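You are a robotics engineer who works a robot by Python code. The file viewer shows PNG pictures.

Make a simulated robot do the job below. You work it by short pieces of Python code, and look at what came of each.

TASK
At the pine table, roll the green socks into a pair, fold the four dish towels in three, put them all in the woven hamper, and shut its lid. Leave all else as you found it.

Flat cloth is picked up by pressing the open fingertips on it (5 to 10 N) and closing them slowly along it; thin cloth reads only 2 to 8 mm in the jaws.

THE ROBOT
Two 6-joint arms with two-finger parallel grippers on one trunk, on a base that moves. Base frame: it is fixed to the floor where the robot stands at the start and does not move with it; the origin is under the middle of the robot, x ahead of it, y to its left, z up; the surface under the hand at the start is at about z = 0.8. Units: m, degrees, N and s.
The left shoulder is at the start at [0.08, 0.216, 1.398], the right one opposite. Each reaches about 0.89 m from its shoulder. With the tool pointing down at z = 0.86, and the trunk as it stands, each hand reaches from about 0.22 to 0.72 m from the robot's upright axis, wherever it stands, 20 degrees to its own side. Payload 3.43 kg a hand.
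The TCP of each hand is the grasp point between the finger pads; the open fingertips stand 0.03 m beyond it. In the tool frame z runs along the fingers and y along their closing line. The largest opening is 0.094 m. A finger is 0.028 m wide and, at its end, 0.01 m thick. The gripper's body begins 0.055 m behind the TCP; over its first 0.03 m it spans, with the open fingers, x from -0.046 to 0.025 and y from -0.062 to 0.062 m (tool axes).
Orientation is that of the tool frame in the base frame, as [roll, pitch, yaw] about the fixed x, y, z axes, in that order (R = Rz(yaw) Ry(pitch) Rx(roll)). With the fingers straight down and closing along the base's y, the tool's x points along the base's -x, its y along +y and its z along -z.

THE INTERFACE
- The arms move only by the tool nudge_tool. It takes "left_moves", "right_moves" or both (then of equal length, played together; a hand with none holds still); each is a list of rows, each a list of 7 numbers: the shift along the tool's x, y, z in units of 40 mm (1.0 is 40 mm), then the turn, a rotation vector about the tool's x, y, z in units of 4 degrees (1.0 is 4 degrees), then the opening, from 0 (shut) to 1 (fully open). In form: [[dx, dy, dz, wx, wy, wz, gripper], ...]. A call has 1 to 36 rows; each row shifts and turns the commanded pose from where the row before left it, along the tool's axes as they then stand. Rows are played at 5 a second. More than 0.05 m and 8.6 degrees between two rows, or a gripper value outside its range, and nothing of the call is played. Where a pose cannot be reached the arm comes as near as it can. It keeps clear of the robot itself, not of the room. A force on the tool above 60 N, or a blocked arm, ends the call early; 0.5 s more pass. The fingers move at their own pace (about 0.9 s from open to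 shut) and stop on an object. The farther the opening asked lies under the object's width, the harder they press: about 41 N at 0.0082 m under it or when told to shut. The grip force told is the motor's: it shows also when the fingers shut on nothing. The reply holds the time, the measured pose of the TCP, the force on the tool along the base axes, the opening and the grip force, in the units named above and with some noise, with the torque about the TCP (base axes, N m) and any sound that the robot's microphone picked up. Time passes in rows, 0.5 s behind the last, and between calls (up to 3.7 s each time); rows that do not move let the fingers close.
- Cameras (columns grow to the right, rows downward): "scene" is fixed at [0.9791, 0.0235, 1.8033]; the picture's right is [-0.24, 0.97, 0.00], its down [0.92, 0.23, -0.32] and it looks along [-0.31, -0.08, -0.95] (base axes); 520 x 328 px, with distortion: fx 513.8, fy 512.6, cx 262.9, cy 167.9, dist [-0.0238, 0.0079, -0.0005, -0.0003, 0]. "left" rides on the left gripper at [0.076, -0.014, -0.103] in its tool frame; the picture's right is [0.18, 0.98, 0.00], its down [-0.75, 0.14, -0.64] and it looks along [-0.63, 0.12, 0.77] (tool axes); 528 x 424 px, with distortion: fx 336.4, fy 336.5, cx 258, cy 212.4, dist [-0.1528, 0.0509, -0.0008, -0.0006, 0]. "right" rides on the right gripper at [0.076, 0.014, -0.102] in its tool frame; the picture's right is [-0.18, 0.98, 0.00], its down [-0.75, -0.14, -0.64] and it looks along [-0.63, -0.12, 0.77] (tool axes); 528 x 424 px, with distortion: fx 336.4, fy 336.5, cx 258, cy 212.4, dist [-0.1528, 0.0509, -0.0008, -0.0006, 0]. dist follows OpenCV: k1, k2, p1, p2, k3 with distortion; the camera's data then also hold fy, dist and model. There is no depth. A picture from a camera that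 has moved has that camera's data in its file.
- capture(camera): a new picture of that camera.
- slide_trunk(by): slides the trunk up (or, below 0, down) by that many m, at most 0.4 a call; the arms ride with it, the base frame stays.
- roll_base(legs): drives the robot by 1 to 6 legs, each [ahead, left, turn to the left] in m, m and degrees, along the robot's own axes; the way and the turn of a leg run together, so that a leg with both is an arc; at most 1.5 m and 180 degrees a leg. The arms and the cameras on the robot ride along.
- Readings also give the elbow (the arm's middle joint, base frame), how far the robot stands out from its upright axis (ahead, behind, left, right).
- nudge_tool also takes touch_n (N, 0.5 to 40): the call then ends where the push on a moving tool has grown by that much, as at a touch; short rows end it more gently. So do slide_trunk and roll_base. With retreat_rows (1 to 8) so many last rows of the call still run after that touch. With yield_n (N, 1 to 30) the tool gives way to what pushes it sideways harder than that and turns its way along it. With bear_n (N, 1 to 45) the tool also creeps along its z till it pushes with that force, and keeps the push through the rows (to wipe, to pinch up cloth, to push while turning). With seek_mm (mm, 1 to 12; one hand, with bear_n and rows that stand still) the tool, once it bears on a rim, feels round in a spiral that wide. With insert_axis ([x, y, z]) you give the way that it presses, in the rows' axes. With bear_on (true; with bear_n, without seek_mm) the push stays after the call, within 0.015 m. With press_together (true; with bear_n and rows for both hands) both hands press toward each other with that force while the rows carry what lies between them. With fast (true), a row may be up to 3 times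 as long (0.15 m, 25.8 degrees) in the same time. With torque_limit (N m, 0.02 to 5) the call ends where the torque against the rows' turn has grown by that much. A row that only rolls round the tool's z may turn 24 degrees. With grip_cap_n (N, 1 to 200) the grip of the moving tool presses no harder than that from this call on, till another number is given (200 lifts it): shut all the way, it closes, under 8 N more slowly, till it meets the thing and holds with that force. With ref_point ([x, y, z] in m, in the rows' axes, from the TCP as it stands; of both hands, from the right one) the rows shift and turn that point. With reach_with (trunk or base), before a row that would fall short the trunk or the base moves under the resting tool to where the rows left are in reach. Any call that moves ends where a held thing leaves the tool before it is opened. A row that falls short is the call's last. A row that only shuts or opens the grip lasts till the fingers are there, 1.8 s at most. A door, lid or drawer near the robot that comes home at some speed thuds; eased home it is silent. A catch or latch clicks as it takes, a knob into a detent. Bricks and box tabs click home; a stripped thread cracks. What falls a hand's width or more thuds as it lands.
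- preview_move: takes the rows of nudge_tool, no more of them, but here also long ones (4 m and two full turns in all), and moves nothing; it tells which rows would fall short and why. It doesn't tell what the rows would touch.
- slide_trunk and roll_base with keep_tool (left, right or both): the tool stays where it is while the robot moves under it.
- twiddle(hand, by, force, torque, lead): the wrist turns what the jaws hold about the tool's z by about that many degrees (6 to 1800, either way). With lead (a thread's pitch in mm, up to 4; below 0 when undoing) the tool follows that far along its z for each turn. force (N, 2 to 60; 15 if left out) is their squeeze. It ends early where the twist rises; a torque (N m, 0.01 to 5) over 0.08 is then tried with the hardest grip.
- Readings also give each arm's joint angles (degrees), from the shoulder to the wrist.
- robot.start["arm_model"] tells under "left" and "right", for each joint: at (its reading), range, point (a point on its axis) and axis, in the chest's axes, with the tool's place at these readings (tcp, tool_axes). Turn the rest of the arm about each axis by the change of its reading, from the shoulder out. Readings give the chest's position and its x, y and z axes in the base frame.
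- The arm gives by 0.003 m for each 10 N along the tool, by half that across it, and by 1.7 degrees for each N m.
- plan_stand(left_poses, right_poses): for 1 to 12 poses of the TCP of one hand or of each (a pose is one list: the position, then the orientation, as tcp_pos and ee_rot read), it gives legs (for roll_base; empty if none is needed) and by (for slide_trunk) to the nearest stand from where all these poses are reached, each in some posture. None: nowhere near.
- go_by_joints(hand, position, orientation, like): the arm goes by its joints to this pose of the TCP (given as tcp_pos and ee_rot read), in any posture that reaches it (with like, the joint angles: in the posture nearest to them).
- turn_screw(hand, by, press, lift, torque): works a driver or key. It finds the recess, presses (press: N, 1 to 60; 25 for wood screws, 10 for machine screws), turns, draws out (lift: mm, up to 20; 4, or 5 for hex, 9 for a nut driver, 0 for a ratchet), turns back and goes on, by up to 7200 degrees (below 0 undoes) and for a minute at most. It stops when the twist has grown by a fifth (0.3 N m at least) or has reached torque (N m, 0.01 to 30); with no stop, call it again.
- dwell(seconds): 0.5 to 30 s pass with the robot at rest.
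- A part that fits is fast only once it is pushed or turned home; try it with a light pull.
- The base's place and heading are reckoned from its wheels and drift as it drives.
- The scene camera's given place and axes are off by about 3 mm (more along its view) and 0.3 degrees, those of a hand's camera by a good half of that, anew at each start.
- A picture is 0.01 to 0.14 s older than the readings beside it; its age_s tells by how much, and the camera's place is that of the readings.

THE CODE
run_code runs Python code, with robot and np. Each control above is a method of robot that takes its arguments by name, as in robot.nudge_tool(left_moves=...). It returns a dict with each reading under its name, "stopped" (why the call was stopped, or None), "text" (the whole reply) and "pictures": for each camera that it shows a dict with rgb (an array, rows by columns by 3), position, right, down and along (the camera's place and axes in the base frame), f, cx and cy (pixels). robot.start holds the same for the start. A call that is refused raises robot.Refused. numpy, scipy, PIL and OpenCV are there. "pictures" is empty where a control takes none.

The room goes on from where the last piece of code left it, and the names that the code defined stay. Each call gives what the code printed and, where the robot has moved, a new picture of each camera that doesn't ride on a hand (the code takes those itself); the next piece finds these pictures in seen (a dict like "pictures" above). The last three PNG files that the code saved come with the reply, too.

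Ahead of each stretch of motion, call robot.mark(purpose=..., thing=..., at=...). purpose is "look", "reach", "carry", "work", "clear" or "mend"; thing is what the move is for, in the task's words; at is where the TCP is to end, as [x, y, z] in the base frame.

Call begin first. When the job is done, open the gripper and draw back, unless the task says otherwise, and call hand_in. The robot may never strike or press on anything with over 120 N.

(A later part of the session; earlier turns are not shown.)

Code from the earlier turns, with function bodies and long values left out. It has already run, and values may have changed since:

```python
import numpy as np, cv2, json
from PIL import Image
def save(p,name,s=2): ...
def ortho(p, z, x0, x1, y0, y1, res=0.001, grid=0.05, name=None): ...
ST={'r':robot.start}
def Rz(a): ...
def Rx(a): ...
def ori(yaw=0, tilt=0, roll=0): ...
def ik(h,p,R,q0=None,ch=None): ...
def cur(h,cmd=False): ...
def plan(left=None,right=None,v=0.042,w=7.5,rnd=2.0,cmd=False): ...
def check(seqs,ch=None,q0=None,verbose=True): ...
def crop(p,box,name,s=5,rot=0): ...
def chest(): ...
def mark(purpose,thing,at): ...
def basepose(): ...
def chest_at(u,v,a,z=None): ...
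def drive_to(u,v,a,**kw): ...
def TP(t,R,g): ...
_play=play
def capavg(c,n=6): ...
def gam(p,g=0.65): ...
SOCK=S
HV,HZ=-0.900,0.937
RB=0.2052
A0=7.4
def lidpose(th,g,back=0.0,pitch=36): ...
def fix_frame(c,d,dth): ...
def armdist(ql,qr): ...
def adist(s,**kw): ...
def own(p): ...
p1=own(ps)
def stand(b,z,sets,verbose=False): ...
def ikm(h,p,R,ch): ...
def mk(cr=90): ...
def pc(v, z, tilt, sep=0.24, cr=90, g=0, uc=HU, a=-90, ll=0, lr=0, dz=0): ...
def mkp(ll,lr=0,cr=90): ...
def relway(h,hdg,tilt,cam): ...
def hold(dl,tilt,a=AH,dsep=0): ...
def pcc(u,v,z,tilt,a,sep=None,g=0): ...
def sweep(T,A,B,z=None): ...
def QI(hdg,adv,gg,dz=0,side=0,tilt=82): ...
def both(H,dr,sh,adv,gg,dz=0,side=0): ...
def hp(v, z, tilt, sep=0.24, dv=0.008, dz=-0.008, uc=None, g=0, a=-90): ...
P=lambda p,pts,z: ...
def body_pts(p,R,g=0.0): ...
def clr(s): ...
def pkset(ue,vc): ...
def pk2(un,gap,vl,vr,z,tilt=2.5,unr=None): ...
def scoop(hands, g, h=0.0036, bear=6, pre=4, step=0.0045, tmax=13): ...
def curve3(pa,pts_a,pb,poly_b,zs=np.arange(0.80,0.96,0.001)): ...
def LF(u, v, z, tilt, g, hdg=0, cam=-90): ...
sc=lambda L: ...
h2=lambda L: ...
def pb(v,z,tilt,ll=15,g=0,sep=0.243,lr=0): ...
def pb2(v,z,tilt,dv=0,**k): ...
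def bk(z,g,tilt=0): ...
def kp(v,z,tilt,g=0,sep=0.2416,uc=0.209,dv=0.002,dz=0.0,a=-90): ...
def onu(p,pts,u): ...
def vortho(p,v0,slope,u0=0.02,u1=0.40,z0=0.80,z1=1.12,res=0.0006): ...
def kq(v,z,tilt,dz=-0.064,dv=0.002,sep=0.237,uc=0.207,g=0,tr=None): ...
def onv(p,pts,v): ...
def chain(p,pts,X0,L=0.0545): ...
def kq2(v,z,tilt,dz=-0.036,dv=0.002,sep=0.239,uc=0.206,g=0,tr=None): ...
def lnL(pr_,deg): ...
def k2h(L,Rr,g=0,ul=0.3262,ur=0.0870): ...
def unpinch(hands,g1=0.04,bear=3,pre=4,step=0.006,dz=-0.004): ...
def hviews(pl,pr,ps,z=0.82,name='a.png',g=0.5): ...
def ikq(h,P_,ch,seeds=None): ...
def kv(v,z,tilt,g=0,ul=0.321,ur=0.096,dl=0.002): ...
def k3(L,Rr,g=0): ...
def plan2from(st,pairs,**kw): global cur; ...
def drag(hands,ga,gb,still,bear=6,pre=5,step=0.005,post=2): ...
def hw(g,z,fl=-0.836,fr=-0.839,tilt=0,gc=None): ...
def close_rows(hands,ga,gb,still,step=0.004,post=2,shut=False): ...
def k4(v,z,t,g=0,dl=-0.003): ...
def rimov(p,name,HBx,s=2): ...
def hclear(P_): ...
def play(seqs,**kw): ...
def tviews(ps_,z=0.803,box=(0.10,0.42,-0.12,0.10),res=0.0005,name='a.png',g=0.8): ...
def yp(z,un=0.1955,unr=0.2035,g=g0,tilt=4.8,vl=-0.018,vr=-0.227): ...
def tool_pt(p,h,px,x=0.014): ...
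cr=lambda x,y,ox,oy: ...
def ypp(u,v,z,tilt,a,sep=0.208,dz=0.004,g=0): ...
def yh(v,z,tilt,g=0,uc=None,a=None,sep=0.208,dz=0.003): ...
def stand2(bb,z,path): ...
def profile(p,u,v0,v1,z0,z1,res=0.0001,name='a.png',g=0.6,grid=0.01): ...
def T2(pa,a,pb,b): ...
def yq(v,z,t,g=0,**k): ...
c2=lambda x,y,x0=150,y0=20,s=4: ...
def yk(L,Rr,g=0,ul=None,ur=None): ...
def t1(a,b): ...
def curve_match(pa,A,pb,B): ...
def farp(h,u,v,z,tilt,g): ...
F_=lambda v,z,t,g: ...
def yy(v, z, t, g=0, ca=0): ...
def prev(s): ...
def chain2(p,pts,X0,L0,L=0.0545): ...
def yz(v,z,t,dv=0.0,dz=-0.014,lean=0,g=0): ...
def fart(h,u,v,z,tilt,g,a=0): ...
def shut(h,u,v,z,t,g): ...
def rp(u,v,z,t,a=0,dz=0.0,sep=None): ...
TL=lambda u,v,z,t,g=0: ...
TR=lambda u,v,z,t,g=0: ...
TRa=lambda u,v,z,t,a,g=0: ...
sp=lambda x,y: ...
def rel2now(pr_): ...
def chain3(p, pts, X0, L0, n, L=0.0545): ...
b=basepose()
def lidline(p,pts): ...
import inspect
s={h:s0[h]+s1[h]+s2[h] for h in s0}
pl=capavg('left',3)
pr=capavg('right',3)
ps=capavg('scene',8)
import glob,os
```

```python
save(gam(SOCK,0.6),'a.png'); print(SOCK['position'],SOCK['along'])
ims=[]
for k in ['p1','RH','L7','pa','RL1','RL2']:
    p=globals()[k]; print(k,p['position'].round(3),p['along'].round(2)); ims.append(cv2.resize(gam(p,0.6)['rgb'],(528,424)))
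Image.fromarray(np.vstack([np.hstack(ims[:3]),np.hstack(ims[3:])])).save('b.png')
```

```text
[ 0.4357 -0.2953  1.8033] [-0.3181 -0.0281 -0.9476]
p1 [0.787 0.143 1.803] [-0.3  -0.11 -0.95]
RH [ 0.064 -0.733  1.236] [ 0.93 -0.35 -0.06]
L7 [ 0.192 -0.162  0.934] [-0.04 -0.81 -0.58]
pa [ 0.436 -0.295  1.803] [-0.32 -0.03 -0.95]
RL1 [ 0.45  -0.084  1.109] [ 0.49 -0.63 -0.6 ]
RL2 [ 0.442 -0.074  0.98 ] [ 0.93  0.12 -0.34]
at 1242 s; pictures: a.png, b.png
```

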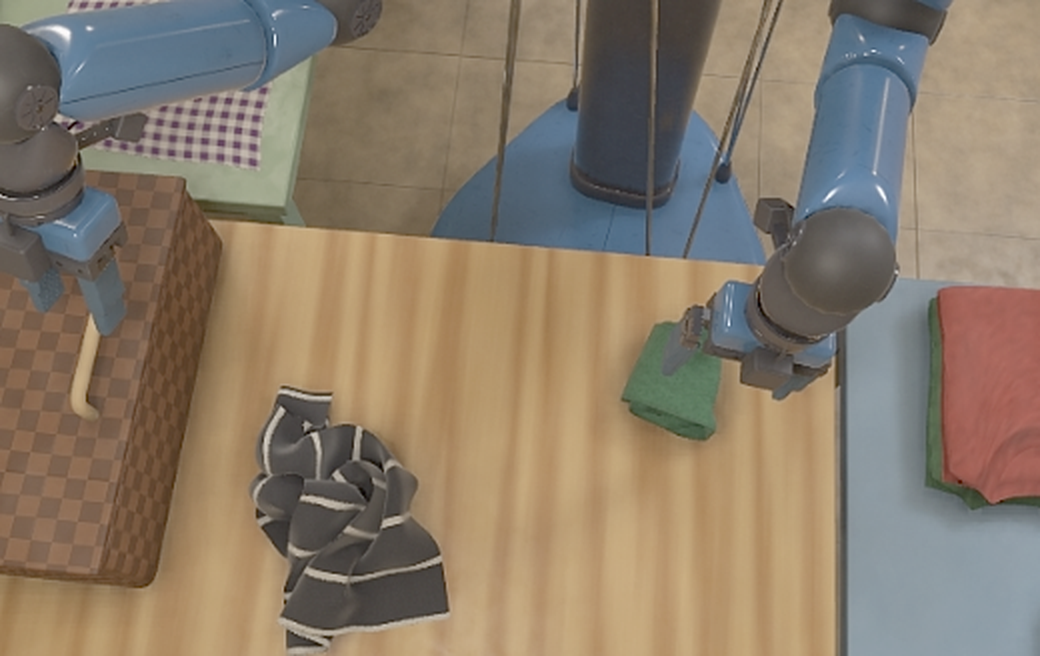

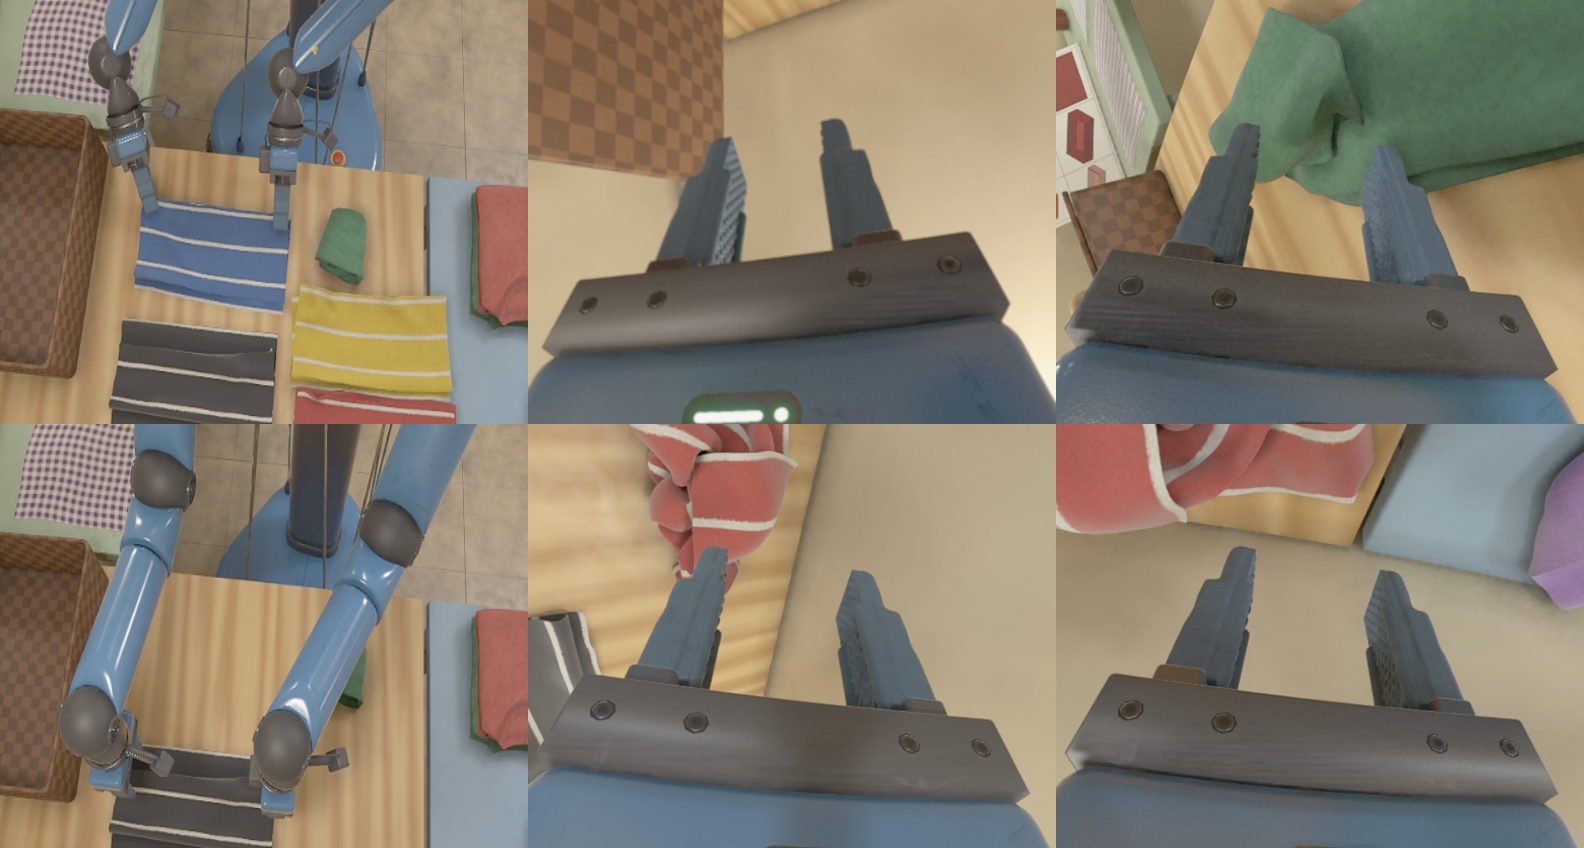

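```python
ch=chest()
print(ch[0], ST['r']['left_joint angles'])
for yaw in (-8,172):
  for tl in (0,):
    for z in (0.803,0.95):
        Pp=TP([0.125,-0.172,z],ori(yaw,tl),1)
        for seed in ([90,20,0,80,0,-100,-100],[90,20,0,80,0,-100,100],[90,20,0,80,0,-100,0]):
            q,e=ik('left',Pp[0],Pp[1],seed,None); print(yaw,z,q.round(),round(e,4))
print(cur('left')[1].round(2)); print(ori(-8,0).round(2))
for th in (98,80,60,40,20,0):
    Pp=lidpose(th,0.3); q,e=ikq('right',Pp,None); print(th,Pp[0].round(3),q.round(),round(e,4))
```

```text
[-0.2436 -0.3267  1.393 ] [15.4, 29.7, 0.0, 86.0, 8.5, -106.7, -129.4]
-8 0.803 [105. -27.   0. 121.   0. -94. -50.] 0.0
-8 0.803 [105. -27.   0. 121.   0. -94. -50.] 0.0
-8 0.803 [105. -27.   0. 121.   0. -94. -50.] 0.0
-8 0.95 [ 105.  -26.    0.  145.    0. -115.  -50.] 0.0186
-8 0.95 [ 105.  -26.    0.  145.    0. -115.  -50.] 0.0186
-8 0.95 [ 105.  -26.    0.  145.    0. -115.  -50.] 0.0186
172 0.803 [  61.  -38.    0.  123.  -20.  -82. -172.] 0.1022
172 0.803 [105. -27.   0. 121.   0. -94. 130.] 0.0
172 0.803 [105. -27.   0. 121.   0. -94. 130.] 0.0
172 0.95 [  54.  -41.    0.  147.  -21. -102. -172.] 0.1151
172 0.95 [ 105.  -26.    0.  145.    0. -115.  130.] 0.0186
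172 0.95 [ 105.  -26.    0.  145.    0. -115.  130.] 0.0186
[[ 1.    0.   -0.  ]
 [ 0.   -0.98 -0.21]
 [-0.    0.21 -0.98]]
[[-0.99  0.14  0.  ]
 [ 0.14  0.99  0.  ]
 [ 0.    0.   -1.  ]]
98 [ 0.188 -0.959  1.143] [-14.  76.   0.  12.  43. -78. -43.] 0.0255
80 [ 0.188 -0.894  1.151] [-18.  62.   0.  43.  39. -90. -32.] 0.0
60 [ 0.188 -0.824  1.136] [-24.  49.   0.  69.  32. -94. -24.] 0.0
40 [ 0.188 -0.762  1.098] [-31.  39.   0.  81.  24. -91. -22.] 0.0
20 [ 0.188 -0.718  1.041] [-37.  31.   0.  85.  16. -84. -22.] 0.0
0 [ 0.188 -0.697  0.973] [-39.  26.   0.  81.  14. -73. -23.] 0.0
at 1242 s; pictures: none, as the robot has not moved
```

```python
def lidpose2(th,g,back=0.0,pitch=36,hv=-0.888,ub=0.199,rb=None,yaw=-1.5):
    a=np.radians(th+A0); rb=rb or RB
    b=np.array([ub,hv,HZ])+Rz(yaw)@np.array([0,rb*np.cos(a),rb*np.sin(a)])
    R=Rz(yaw)@Rx(max(0,th-15)*0.33)@ori(0,pitch)
    return (b-(0.012+back)*R[:,2],R,g)
poses=[TP([0.125,-0.172,0.803],ori(-8,0),1),TP([0.125,-0.172,0.96],ori(-8,0),1),TP([0.2,-0.775,0.96],ori(0,0),1),TP([0.2,-0.775,0.84],ori(0,0),1),lidpose2(98,0.5,0.1),lidpose2(98,0.5),lidpose2(60,0.5),lidpose2(0,0.5)]
for bb in [(-0.27,-0.21,-10),(-0.27,-0.21,-5),(-0.27,-0.25,-5),(-0.27,-0.25,0),(-0.27,-0.29,0),(-0.27,-0.29,5),(-0.27,-0.32,5)]:
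    for z in (1.393,):
        ch=chest_at(*bb,z); out=[]
        for Pp in poses:
            q,e=ikq('right',Pp,ch); out.append((int(q[0]),int(q[3]),int(q[5]),round(e,3)))
        print(bb,out)
```

```text
(-0.27, -0.21, -10) [(-46, 80, -94, np.float64(0.0)), (-46, 104, -114, np.float64(0.022)), (28, 76, -110, np.float64(0.0)), (28, 57, -90, np.float64(0.0)), (59, 40, -110, np.float64(0.0)), (53, 41, -101, np.float64(0.0)), (43, 93, -110, np.float64(0.0)), (28, 106, -85, np.float64(0.0))]
(-0.27, -0.21, -5) [(-42, 84, -95, np.float64(0.0)), (-42, 108, -114, np.float64(0.026)), (34, 79, -112, np.float64(0.0)), (34, 61, -92, np.float64(0.0)), (65, 42, -111, np.float64(0.0)), (59, 44, -104, np.float64(0.0)), (51, 95, -112, np.float64(0.0)), (36, 108, -86, np.float64(0.0))]
(-0.27, -0.25, -5) [(-46, 78, -94, np.float64(0.0)), (-46, 102, -114, np.float64(0.02)), (31, 86, -114, np.float64(0.001)), (31, 69, -95, np.float64(0.0)), (64, 60, -114, np.float64(0.012)), (58, 61, -109, np.float64(0.0)), (48, 103, -113, np.float64(0.0)), (31, 113, -85, np.float64(0.0))]
(-0.27, -0.25, 0) [(-42, 83, -95, np.float64(0.0)), (-42, 106, -114, np.float64(0.024)), (38, 89, -114, np.float64(0.005)), (38, 73, -96, np.float64(0.0)), (71, 60, -114, np.float64(0.018)), (65, 62, -110, np.float64(0.0)), (55, 104, -114, np.float64(0.001)), (38, 115, -86, np.float64(0.0))]
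(-0.27, -0.29, 0) [(-46, 76, -93, np.float64(0.0)), (-46, 99, -114, np.float64(0.018)), (34, 95, -114, np.float64(0.013)), (34, 79, -98, np.float64(0.0)), (70, 77, -114, np.float64(0.032)), (63, 75, -113, np.float64(0.0)), (52, 111, -114, np.float64(0.004)), (33, 119, -85, np.float64(0.0))]
(-0.27, -0.29, 5) [(-42, 80, -94, np.float64(0.0)), (-42, 104, -114, np.float64(0.022)), (41, 98, -114, np.float64(0.017)), (41, 82, -99, np.float64(0.0)), (77, 77, -114, np.float64(0.037)), (70, 75, -114, np.float64(0.001)), (60, 113, -114, np.float64(0.009)), (41, 121, -86, np.float64(0.0))]
(-0.27, -0.32, 5) [(-45, 75, -92, np.float64(0.0)), (-45, 98, -114, np.float64(0.017)), (38, 102, -114, np.float64(0.021)), (38, 86, -100, np.float64(0.0)), (77, 86, -114, np.float64(0.043)), (69, 84, -114, np.float64(0.008)), (58, 118, -114, np.float64(0.011)), (36, 123, -84, np.float64(0.0))]
at 1242 s; pictures: none, as the robot has not moved
```

```python
ql=ST['r']['left_joint angles']
poses=[TP([0.125,-0.172,0.803],ori(-8,0),1),TP([0.125,-0.172,0.88],ori(-8,0),1),TP([0.135,-0.2,0.96],ori(-8,18),1),TP([0.2,-0.775,0.96],ori(0,10),1),TP([0.2,-0.775,0.84],ori(0,0),1),lidpose2(98,0.5,0.1),lidpose2(98,0.5),lidpose2(60,0.5),lidpose2(0,0.5)]
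for bb in [(-0.268,-0.217,-16),(-0.268,-0.217,-12.7),(-0.268,-0.21,-5),(-0.268,-0.21,0)]:
    ch=chest_at(*bb,1.393); out=[]
    for Pp in poses:
        q,e=ikq('right',Pp,ch); out.append((int(q[0]),int(q[3]),int(q[5]),float(round(e,3)),round(float(armdist(ql,q)[0]),3)))
    print(bb,out)
```

```text
(-0.268, -0.217, -16) [(-52, 74, -92, 0.0, 0.155), (-52, 87, -106, 0.0, 0.138), (-55, 109, -108, 0.0, 0.159), (22, 81, -104, 0.0, 0.431), (20, 52, -88, 0.0, 0.431), (50, 41, -109, 0.0, 0.431), (44, 40, -100, 0.0, 0.431), (35, 91, -108, 0.0, 0.431), (19, 104, -83, 0.0, 0.431)]
(-0.268, -0.217, -12.7) [(-49, 77, -93, 0.0, 0.175), (-49, 90, -107, 0.0, 0.16), (-53, 111, -109, 0.0, 0.179), (27, 84, -106, 0.0, 0.431), (24, 56, -90, 0.0, 0.431), (55, 43, -110, 0.0, 0.431), (49, 43, -102, 0.0, 0.431), (39, 93, -109, 0.0, 0.431), (24, 106, -84, 0.0, 0.431)]
(-0.268, -0.21, -5) [(-43, 85, -95, 0.0, 0.231), (-43, 97, -109, 0.0, 0.22), (-46, 117, -111, 0.0, 0.23), (38, 88, -107, 0.0, 0.431), (35, 62, -92, 0.0, 0.431), (65, 42, -112, 0.0, 0.431), (59, 44, -104, 0.0, 0.431), (51, 95, -112, 0.0, 0.431), (36, 109, -86, 0.0, 0.431)]
(-0.268, -0.21, 0) [(-39, 89, -96, 0.0, 0.264), (-39, 101, -110, 0.0, 0.254), (-43, 120, -112, 0.0, 0.257), (45, 90, -109, 0.0, 0.431), (41, 65, -93, 0.0, 0.431), (72, 42, -113, 0.0, 0.431), (66, 45, -106, 0.0, 0.431), (58, 96, -113, 0.0, 0.431), (43, 111, -87, 0.0, 0.431)]
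at 1242 s; pictures: none, as the robot has not moved
```

```python
mark('reach','green socks',[0.25,-0.16,1.0])
r=drive_to(-0.255,-0.212,-10)
pr=capavg('right',3);pl=capavg('left',3);ps=capavg('scene',4)
save(gam(pr,0.7),'r.png');save(gam(pl,0.7),'l.png')
ortho(gam(ps,0.8),0.8005,-0.06,0.40,-0.70,0.06,res=0.0006,grid=0.05,name='a.png')
```

```text
t 1248.1 stopped: stopped in leg 1: the robot was blocked (the scanner: something stands in the base's way); the commanded pose is now the measured one
  left [ 0.4588 -0.256   0.9991] z [ 0.11 -0.17 -0.98] y [ 0.55 -0.81  0.2 ] F [ 0.7 -2.7  0.3] gap 0.022 gf 0.2 q [15, 30, 0, 86, 8, -107, -130]
  right [ 0.2655 -0.3866  0.999 ] z [ 0.12 -0.17 -0.98] y [-0.55  0.81 -0.21] F [-1.1 -1.7  0.2] gap 0.0217 gf 0.1 q [-43, 32, 0, 82, -12, -109, -24]
  base [ -0.237  -0.252 -28.6  ] chest z 1.393
  | stops so far: 2 | stopped in leg 1: the robot was blocked (the scanner: something stands in the base's way); the commanded pose is now the measured one
at 1248 s; pictures: scene, r.png, l.png, a.png
```

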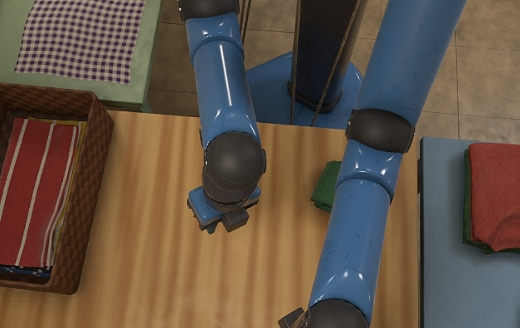

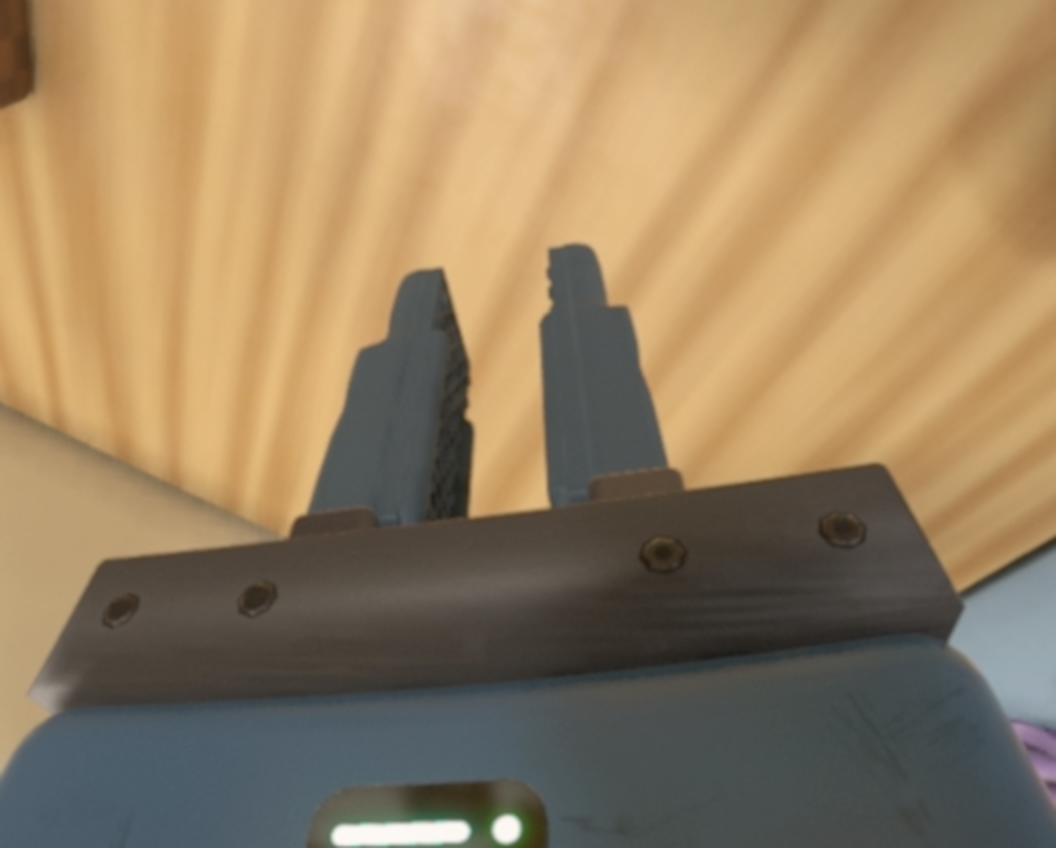

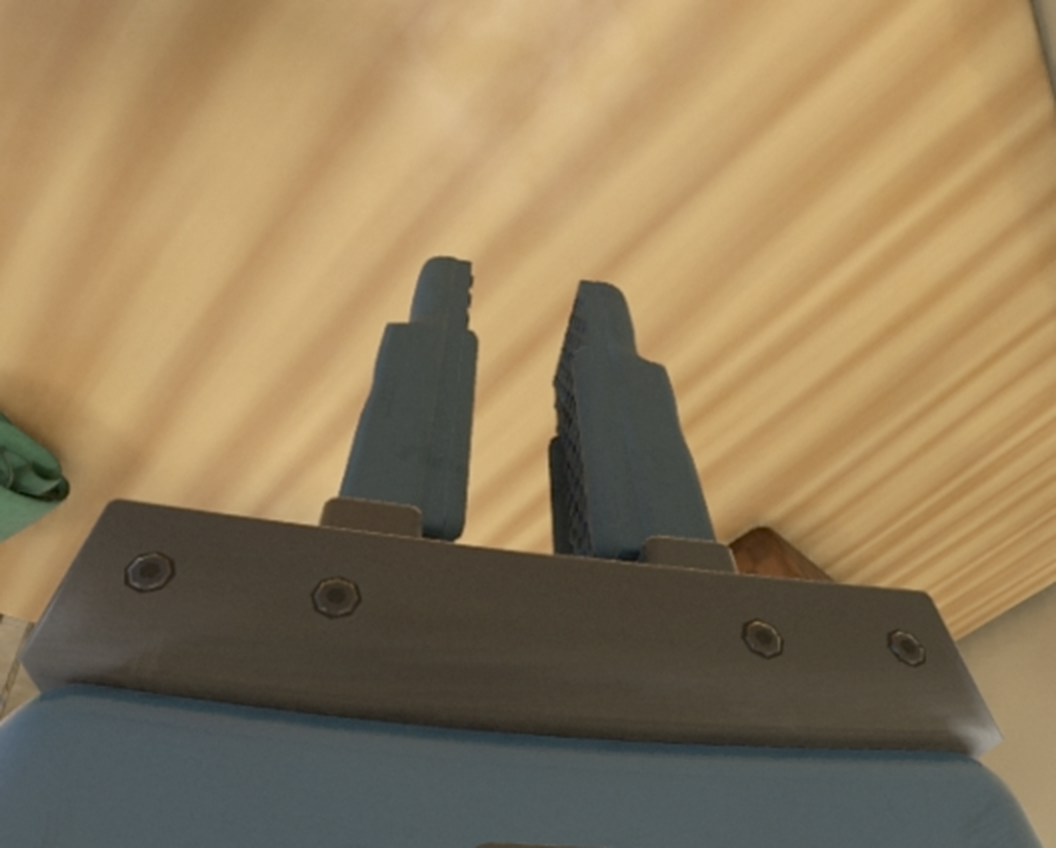

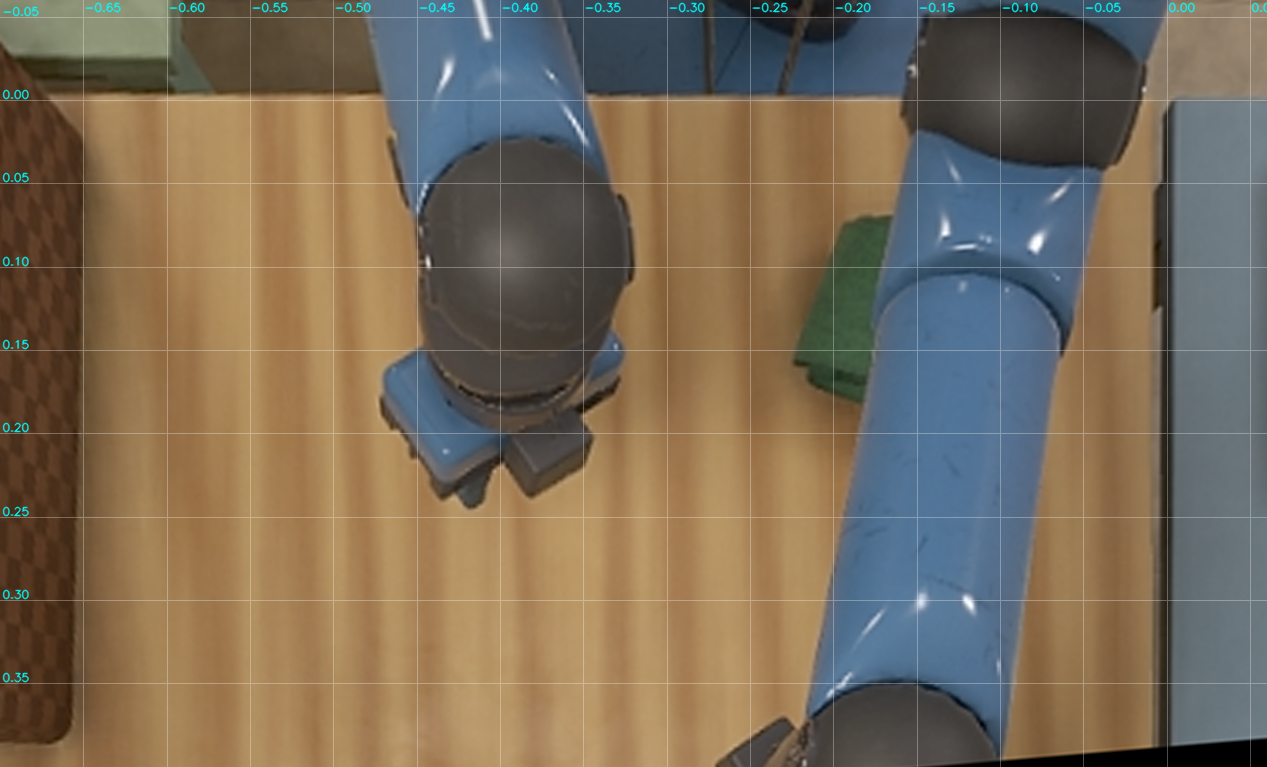

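```python
print(r['text'])
ims=[]
for p in (ps,SOCK,p1):
    ortho(gam(p,0.5),0.2,-0.65,0.0,-0.75,0.2,res=0.002,grid=0.1,name='t.png'); ims.append(np.array(Image.open('t.png')))
Image.fromarray(np.hstack(ims)).save('a.png')
crop(gam(ps,0.5),(130,0,450,150),'c.png',s=4)
```

```text
time_s: 1248.1
left_tcp_pos: [0.9781, 0.0308, 0.9991]
left_ee_rot: [168.2, 0.2, 42.2]
left_contact_force: [1.1, -2.6, 0.3]
left_wrist_torque: [0.31, 0.25, 0.08]
left_finger_gap: 0.022
left_finger_force: 0.2
left_joint angles: [15.3, 29.7, 0.0, 85.9, 8.5, -106.7, -129.5]
left_elbow: [0.649, 0.09, 1.097]
right_tcp_pos: [0.8051, -0.1257, 0.999]
right_ee_rot: [-168.0, 0.1, -138.0]
right_contact_force: [-0.9, -1.8, 0.2]
right_wrist_torque: [0.35, -0.02, 0.3]
right_finger_gap: 0.0217
right_finger_force: 0.1
right_joint angles: [-42.8, 32.0, 0.0, 81.9, -11.9, -109.2, -24.1]
right_elbow: [0.493, -0.21, 1.105]
trunk travel left (down, up): [-0.725, 0.115]
robot x, y, heading: [0.2888, -0.0628, -20.5]
stands out: [0.66, 0.4, 0.44, 0.38]
chest position: [0.2877, -0.0645, 1.393]
chest axes: [[0.9362, -0.3515, -0.0003], [0.3515, 0.9362, -0.0001], [0.0003, 0.0, 1.0]]
stops so far: 2
stopped in leg 1: the robot was blocked (the scanner: something stands in the base's way); the commanded pose is now the measured one
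at 1248 s; pictures: t.png, a.png, c.png
```

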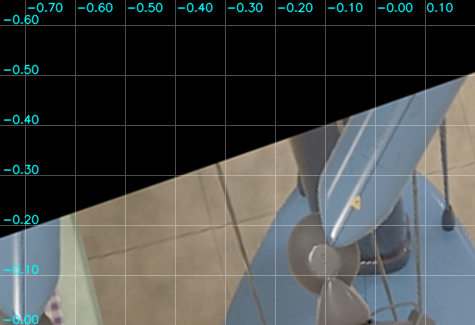

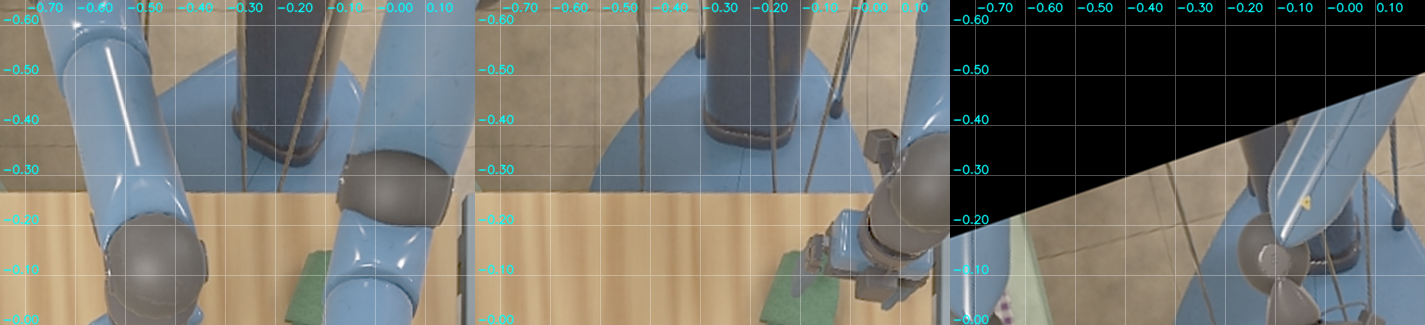

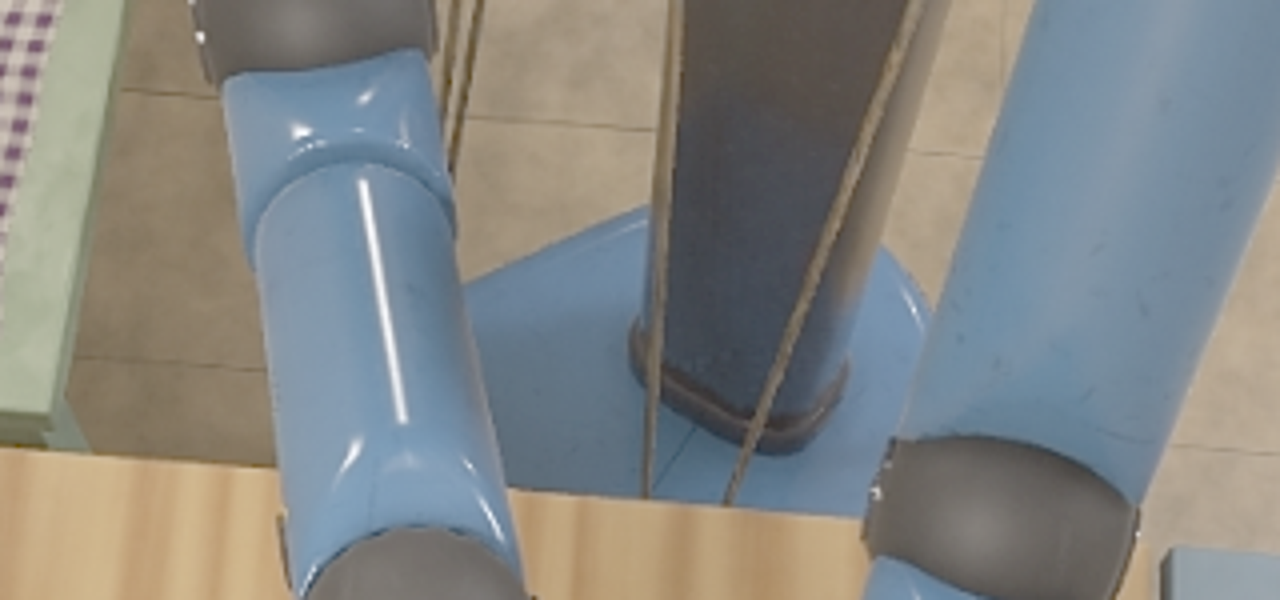

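```python
ch=chest_at(-0.288,-0.234,-6.8,1.393); out=[]
for Pp in poses:
    q,e=ikq('right',Pp,ch); out.append((int(q[0]),int(q[3]),int(q[5]),float(round(e,3)),round(float(armdist(ql,q)[0]),3)))
print(out)
assert max(o[3] for o in out)<0.002
r=drive_to(-0.275,-0.232,-8)
pr=capavg('right',3);pl=capavg('left',3);ps=capavg('scene',4)
save(gam(pr,0.7),'r.png');save(gam(pl,0.7),'l.png')
ortho(gam(ps,0.8),0.8005,-0.06,0.40,-0.70,0.06,res=0.0006,grid=0.05,name='a.png')
```

```text
[(-45, 76, -93, 0.0, 0.203), (-45, 89, -106, 0.0, 0.187), (-48, 110, -109, 0.0, 0.202), (32, 87, -107, 0.0, 0.431), (29, 60, -91, 0.0, 0.431), (61, 50, -113, 0.0, 0.431), (54, 50, -104, 0.0, 0.431), (45, 96, -110, 0.0, 0.431), (28, 108, -84, 0.0, 0.431)]
t 1250.1 stopped: None
  left [0.3778 0.0079 0.9994] z [ 0.17 -0.12 -0.98] y [ 0.8  -0.57  0.21] F [ 1.4 -0.9 -0.4] gap 0.022 gf 0.0 q [15, 30, 0, 86, 8, -107, -130]
  right [ 0.2424 -0.1821  0.9993] z [ 0.17 -0.12 -0.98] y [-0.8   0.57 -0.21] F [-0.8 -1.8 -1.1] gap 0.0217 gf 0.0 q [-43, 32, 0, 82, -12, -109, -24]
  base [-0.275 -0.234 -8.3  ] chest z 1.393
  | stops so far: 2
at 1250 s; pictures: scene, r.png, l.png, a.png
```

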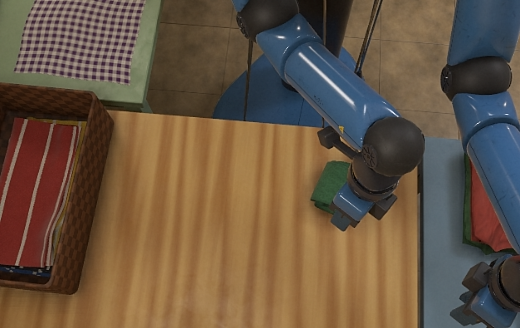

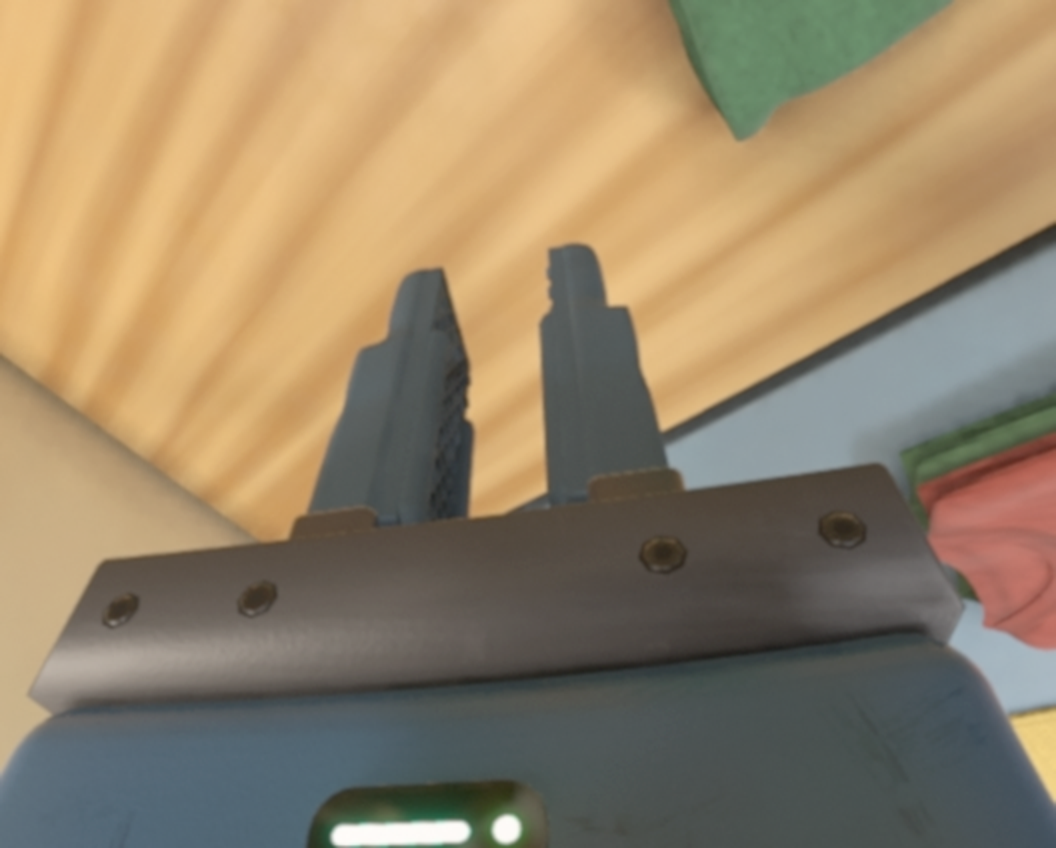

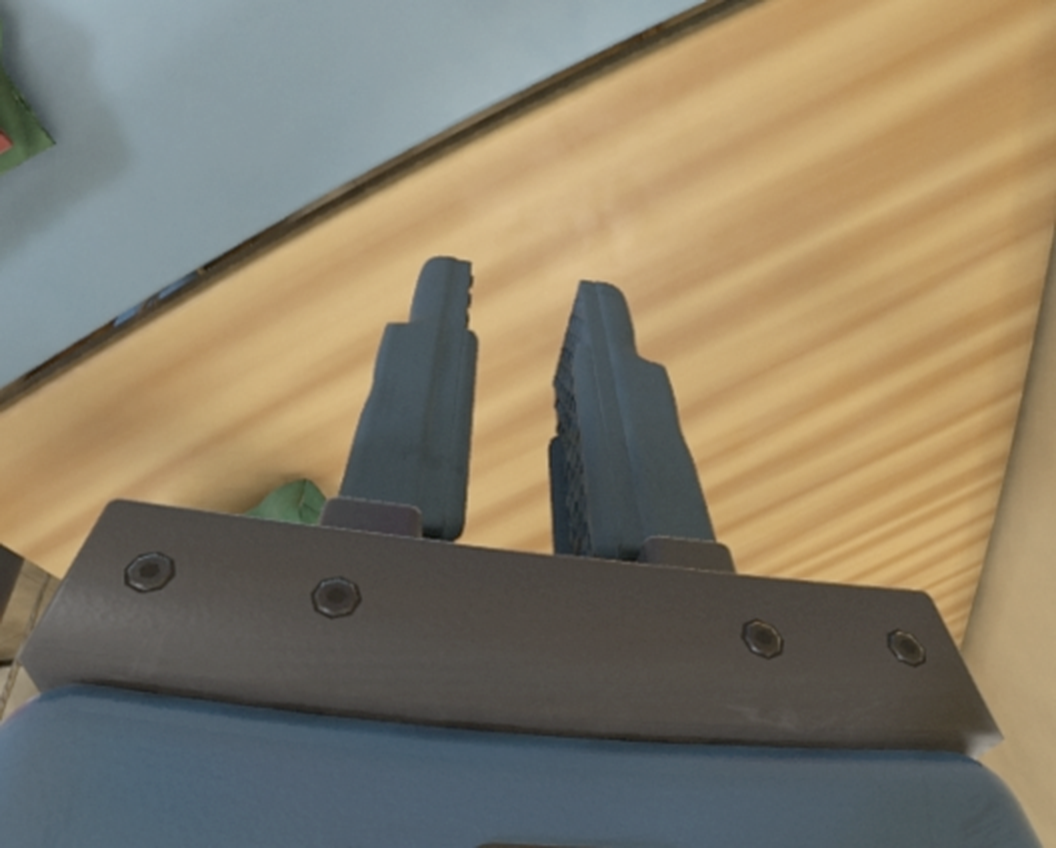

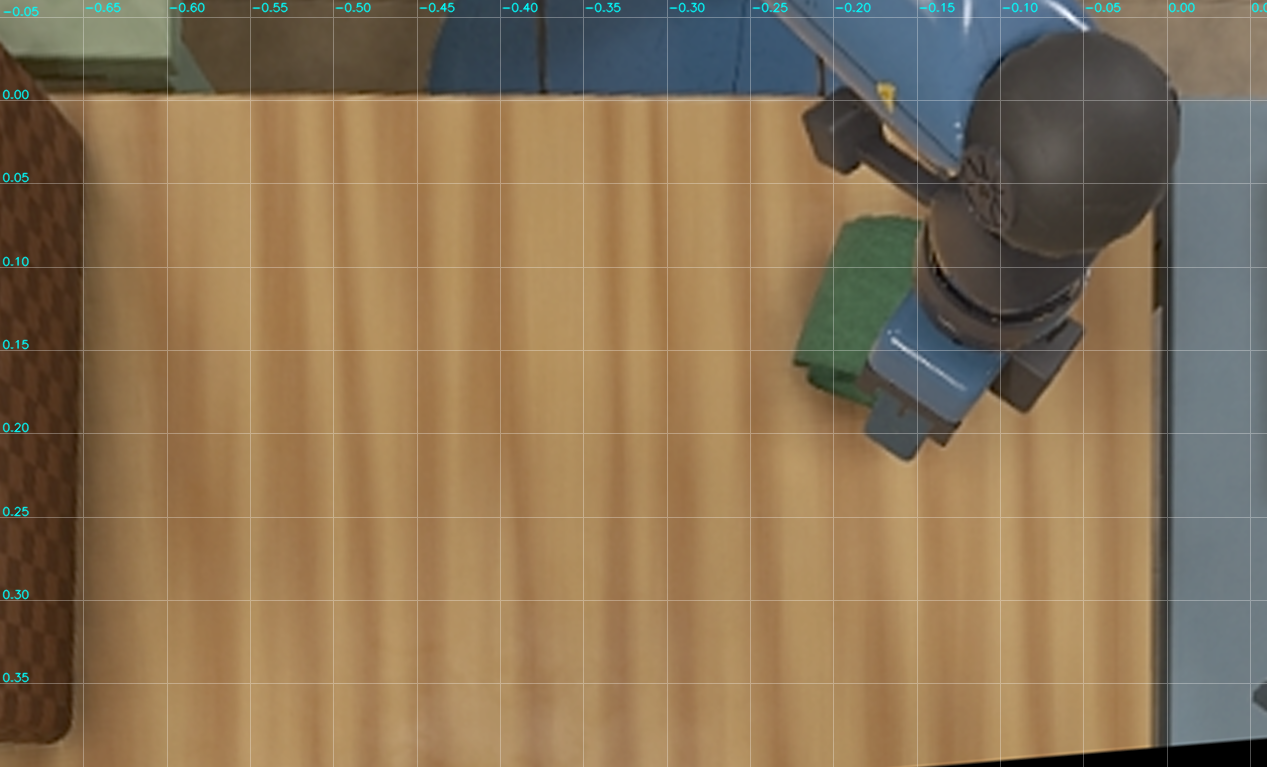

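```python
print('L blue edge',P(pl,[(0,388),(200,267),(400,153),(600,50),(700,2)],0.8005))
print('L pine edge',P(pl,[(0,412),(200,290),(400,175),(600,72),(760,2)],0.8005))
print('L pine far/right edge',P(pl,[(1052,240),(1010,420),(965,640)],0.8005))
print('L near edge',P(pl,[(0,545),(55,575)],0.8005))
print('R blue edge',P(pr,[(670,444),(860,346),(1050,250)],0.8005))
print('R pine edge',P(pr,[(665,432),(860,328),(1050,226)],0.8005))
print('R far edge',P(pr,[(2,355),(130,448),(255,538)],0.8005))
print('R sock',P(pr,[(742,139),(670,5),(945,5),(785,103)],0.835))
tviews([pl,pr,ps],z=0.8005,box=(-0.04,0.72,-0.32,0.2),res=0.001,name='a.png')
```

```text
L blue edge [array([ 0.119, -0.005,  0.8  ]), array([ 0.25 , -0.007,  0.8  ]), array([ 0.358, -0.009,  0.8  ]), array([ 0.455, -0.01 ,  0.8  ]), array([ 0.502, -0.01 ,  0.8  ])]
L pine edge [array([ 0.106, -0.015,  0.8  ]), array([ 0.242, -0.017,  0.8  ]), array([ 0.353, -0.017,  0.8  ]), array([ 0.452, -0.018,  0.8  ]), array([ 0.528, -0.022,  0.8  ])]
L pine far/right edge [array([ 0.7  , -0.245,  0.8  ]), array([ 0.69 , -0.427,  0.8  ]), array([ 0.694, -0.915,  0.8  ])]
L near edge [array([ 0.015, -0.086,  0.8  ]), array([ 0.017, -0.127,  0.8  ])]
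R blue edge [array([ 0.346, -0.013,  0.8  ]), array([ 0.227, -0.011,  0.8  ]), array([ 0.135, -0.007,  0.8  ])]
R pine edge [array([ 0.342, -0.023,  0.8  ]), array([ 0.222, -0.02 ,  0.8  ]), array([ 0.131, -0.018,  0.8  ])]
R far edge [array([ 0.688, -0.367,  0.8  ]), array([ 0.689, -0.25 ,  0.8  ]), array([ 0.693, -0.125,  0.8  ])]
R sock [array([ 0.207, -0.144,  0.835]), array([ 0.198, -0.197,  0.835]), array([ 0.131, -0.138,  0.835]), array([ 0.188, -0.145,  0.835])]
at 1250 s; pictures: t.png, a.png
```

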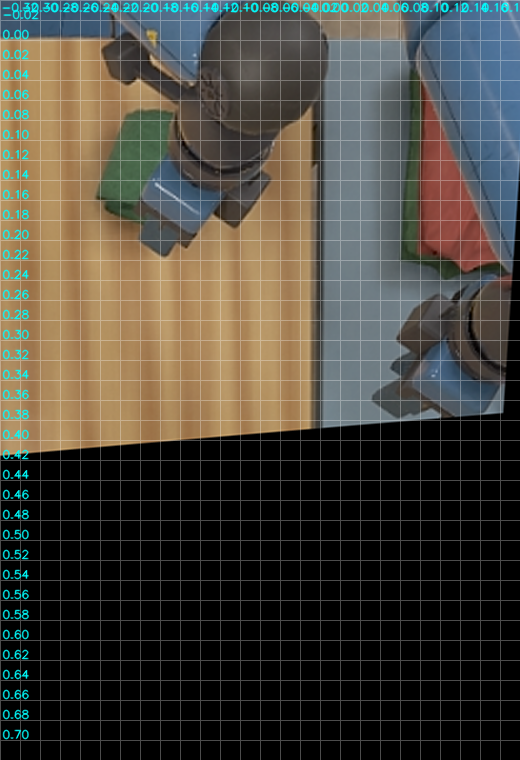

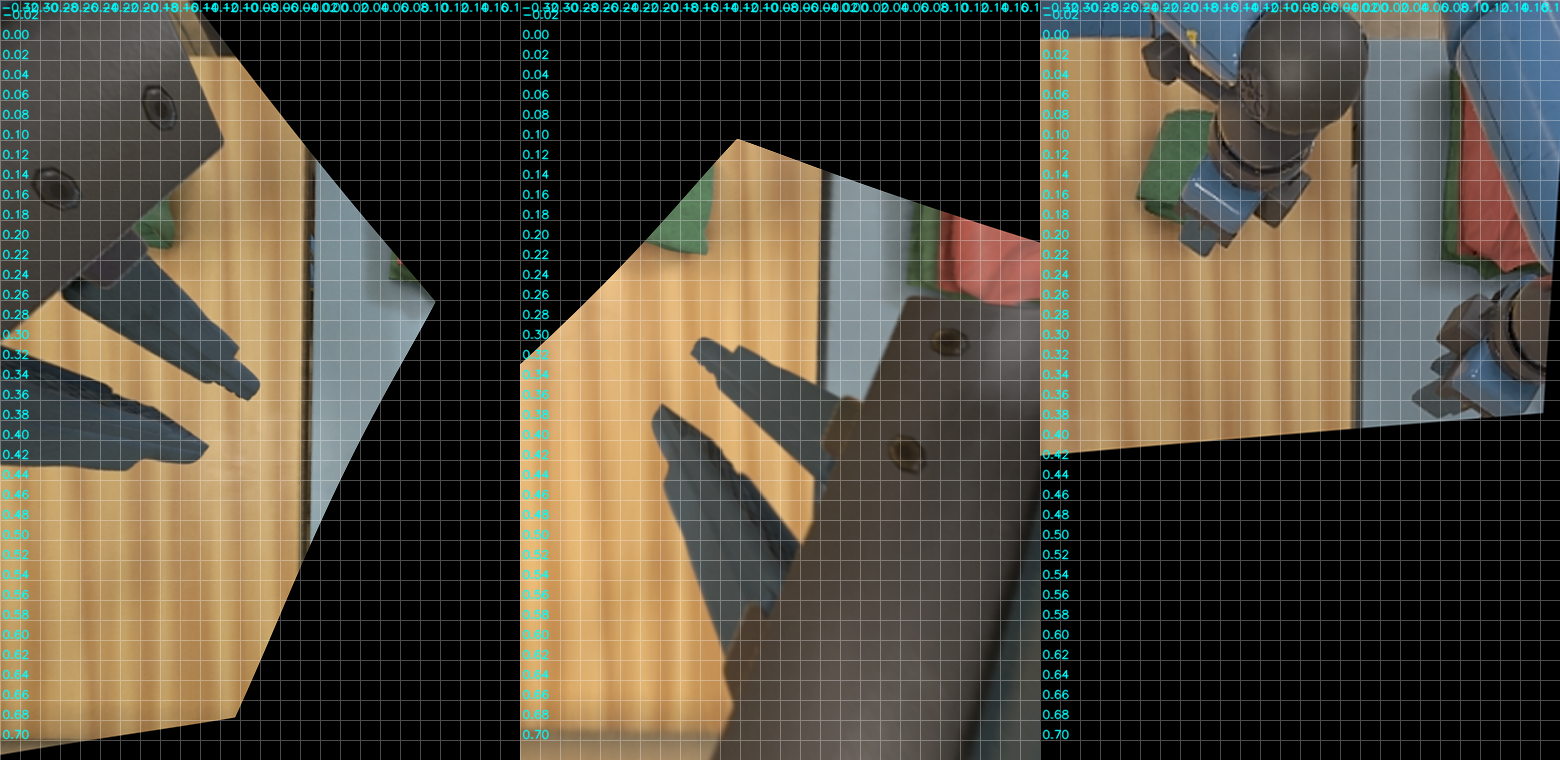

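```python
b=basepose(); fix_frame([b[0],b[1]],[-0.013,0.0005,0],1.1); print(basepose())
pr=capavg('right',2);pl=capavg('left',2)
print('L blue edge',P(pl,[(0,388),(400,153),(700,2)],0.8005)); print('R blue edge',P(pr,[(670,444),(1050,250)],0.8005)); print('L near edge',P(pl,[(0,545),(55,575)],0.8005))
print('R sock',P(pr,[(742,139)],0.835))
s=plan(right=[TP([0.122,-0.172,0.905],ori(-9,4),1)],v=0.035)
check(s); print(prev(s),adist(s))
```

```text
Traceback (most recent call last):
  File "code539", line 1, in <module>
    b=basepose(); fix_frame([b[0],b[1]],[-0.013,0.0005,0],1.1); print(basepose())
                  ~~~~~~~~~^^^^^^^^^^^^^^^^^^^^^^^^^^^^^^^^^^^
  File "code169", line 2, in fix_frame
    c=z_(c,0); d=np.r_[d[:2],0]; TH=FR['TH']-dth
  File "code21", line 5, in z_
    def z_(p,z): q=np.array(p,float).copy(); q[2]=z; return q
                                             ~^^^
IndexError: index 2 is out of bounds for axis 0 with size 2
at 1250 s; pictures: none, as the robot has not moved
```

```python
b=basepose(); fix_frame([b[0],b[1],0],[-0.013,0.0005,0],1.1); print(basepose())
pr=capavg('right',2);pl=capavg('left',2)
print('L blue edge',P(pl,[(0,388),(400,153),(700,2)],0.8005)); print('R blue edge',P(pr,[(670,444),(1050,250)],0.8005)); print('L near edge',P(pl,[(0,545),(55,575)],0.8005))
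print('R sock',P(pr,[(742,139)],0.835))
s=plan(right=[TP([0.118,-0.172,0.895],ori(-9,4),1)],v=0.035)
check(s); print(prev(s),adist(s))
```

```text
(np.float64(-0.28802162295789174), np.float64(-0.2337196252503393), -7.2)
L blue edge [array([0.101, 0.003, 0.8  ]), array([0.341, 0.004, 0.8  ]), array([0.485, 0.005, 0.8  ])]
R blue edge [array([ 0.328, -0.001,  0.8  ]), array([0.118, 0.002, 0.8  ])]
L near edge [array([-0.001, -0.08 ,  0.8  ]), array([ 0.002, -0.121,  0.8  ])]
R sock [array([ 0.193, -0.134,  0.835])]
right 11 rows; worst err 0.0000 at 0 qmin [ -47.   16.    0.   82.  -12. -110.  -22.] qmax [ -43.   32.    0.   95.   -3. -108.   48.] end [ -47.   16.    0.   95.   -3. -108.   48.]
every row is in reach [0.177, 0.176, 0.175, 0.175, 0.175, 0.176, 0.177, 0.178, 0.179, 0.18, 0.18]
at 1250 s; pictures: scene
```

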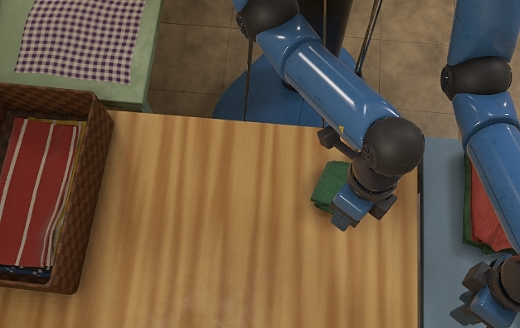

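```python
mark('reach','green socks',[0.122,-0.172,0.835])
r=play(s)
pr=capavg('right',4);ps=capavg('scene',4); prS=pr
save(gam(pr,0.6),'r.png')
tviews([pr,ps],z=0.83,box=(0.04,0.24,-0.27,-0.07),res=0.0003,name='a.png',g=0.6)
```

```text
t 1252.7 stopped: None
  left [0.3605 0.0202 0.9992] z [ 0.17 -0.12 -0.98] y [ 0.81 -0.55  0.2 ] F [ 1.  -1.3  0. ] gap 0.022 gf 0.0 q [15, 30, 0, 86, 8, -107, -130]
  right [ 0.1162 -0.1725  0.925 ] z [ 0.07 -0.01 -1.  ] y [ 0.16  0.99 -0.  ] F [ 0.5 -1.2  0. ] gap 0.0919 gf 0.1 q [-48, 16, 0, 95, -3, -108, 48]
  base [-0.288 -0.234 -7.2  ] chest z 1.393
  | stops so far: 2
at 1253 s; pictures: scene, r.png, t.png, a.png
```

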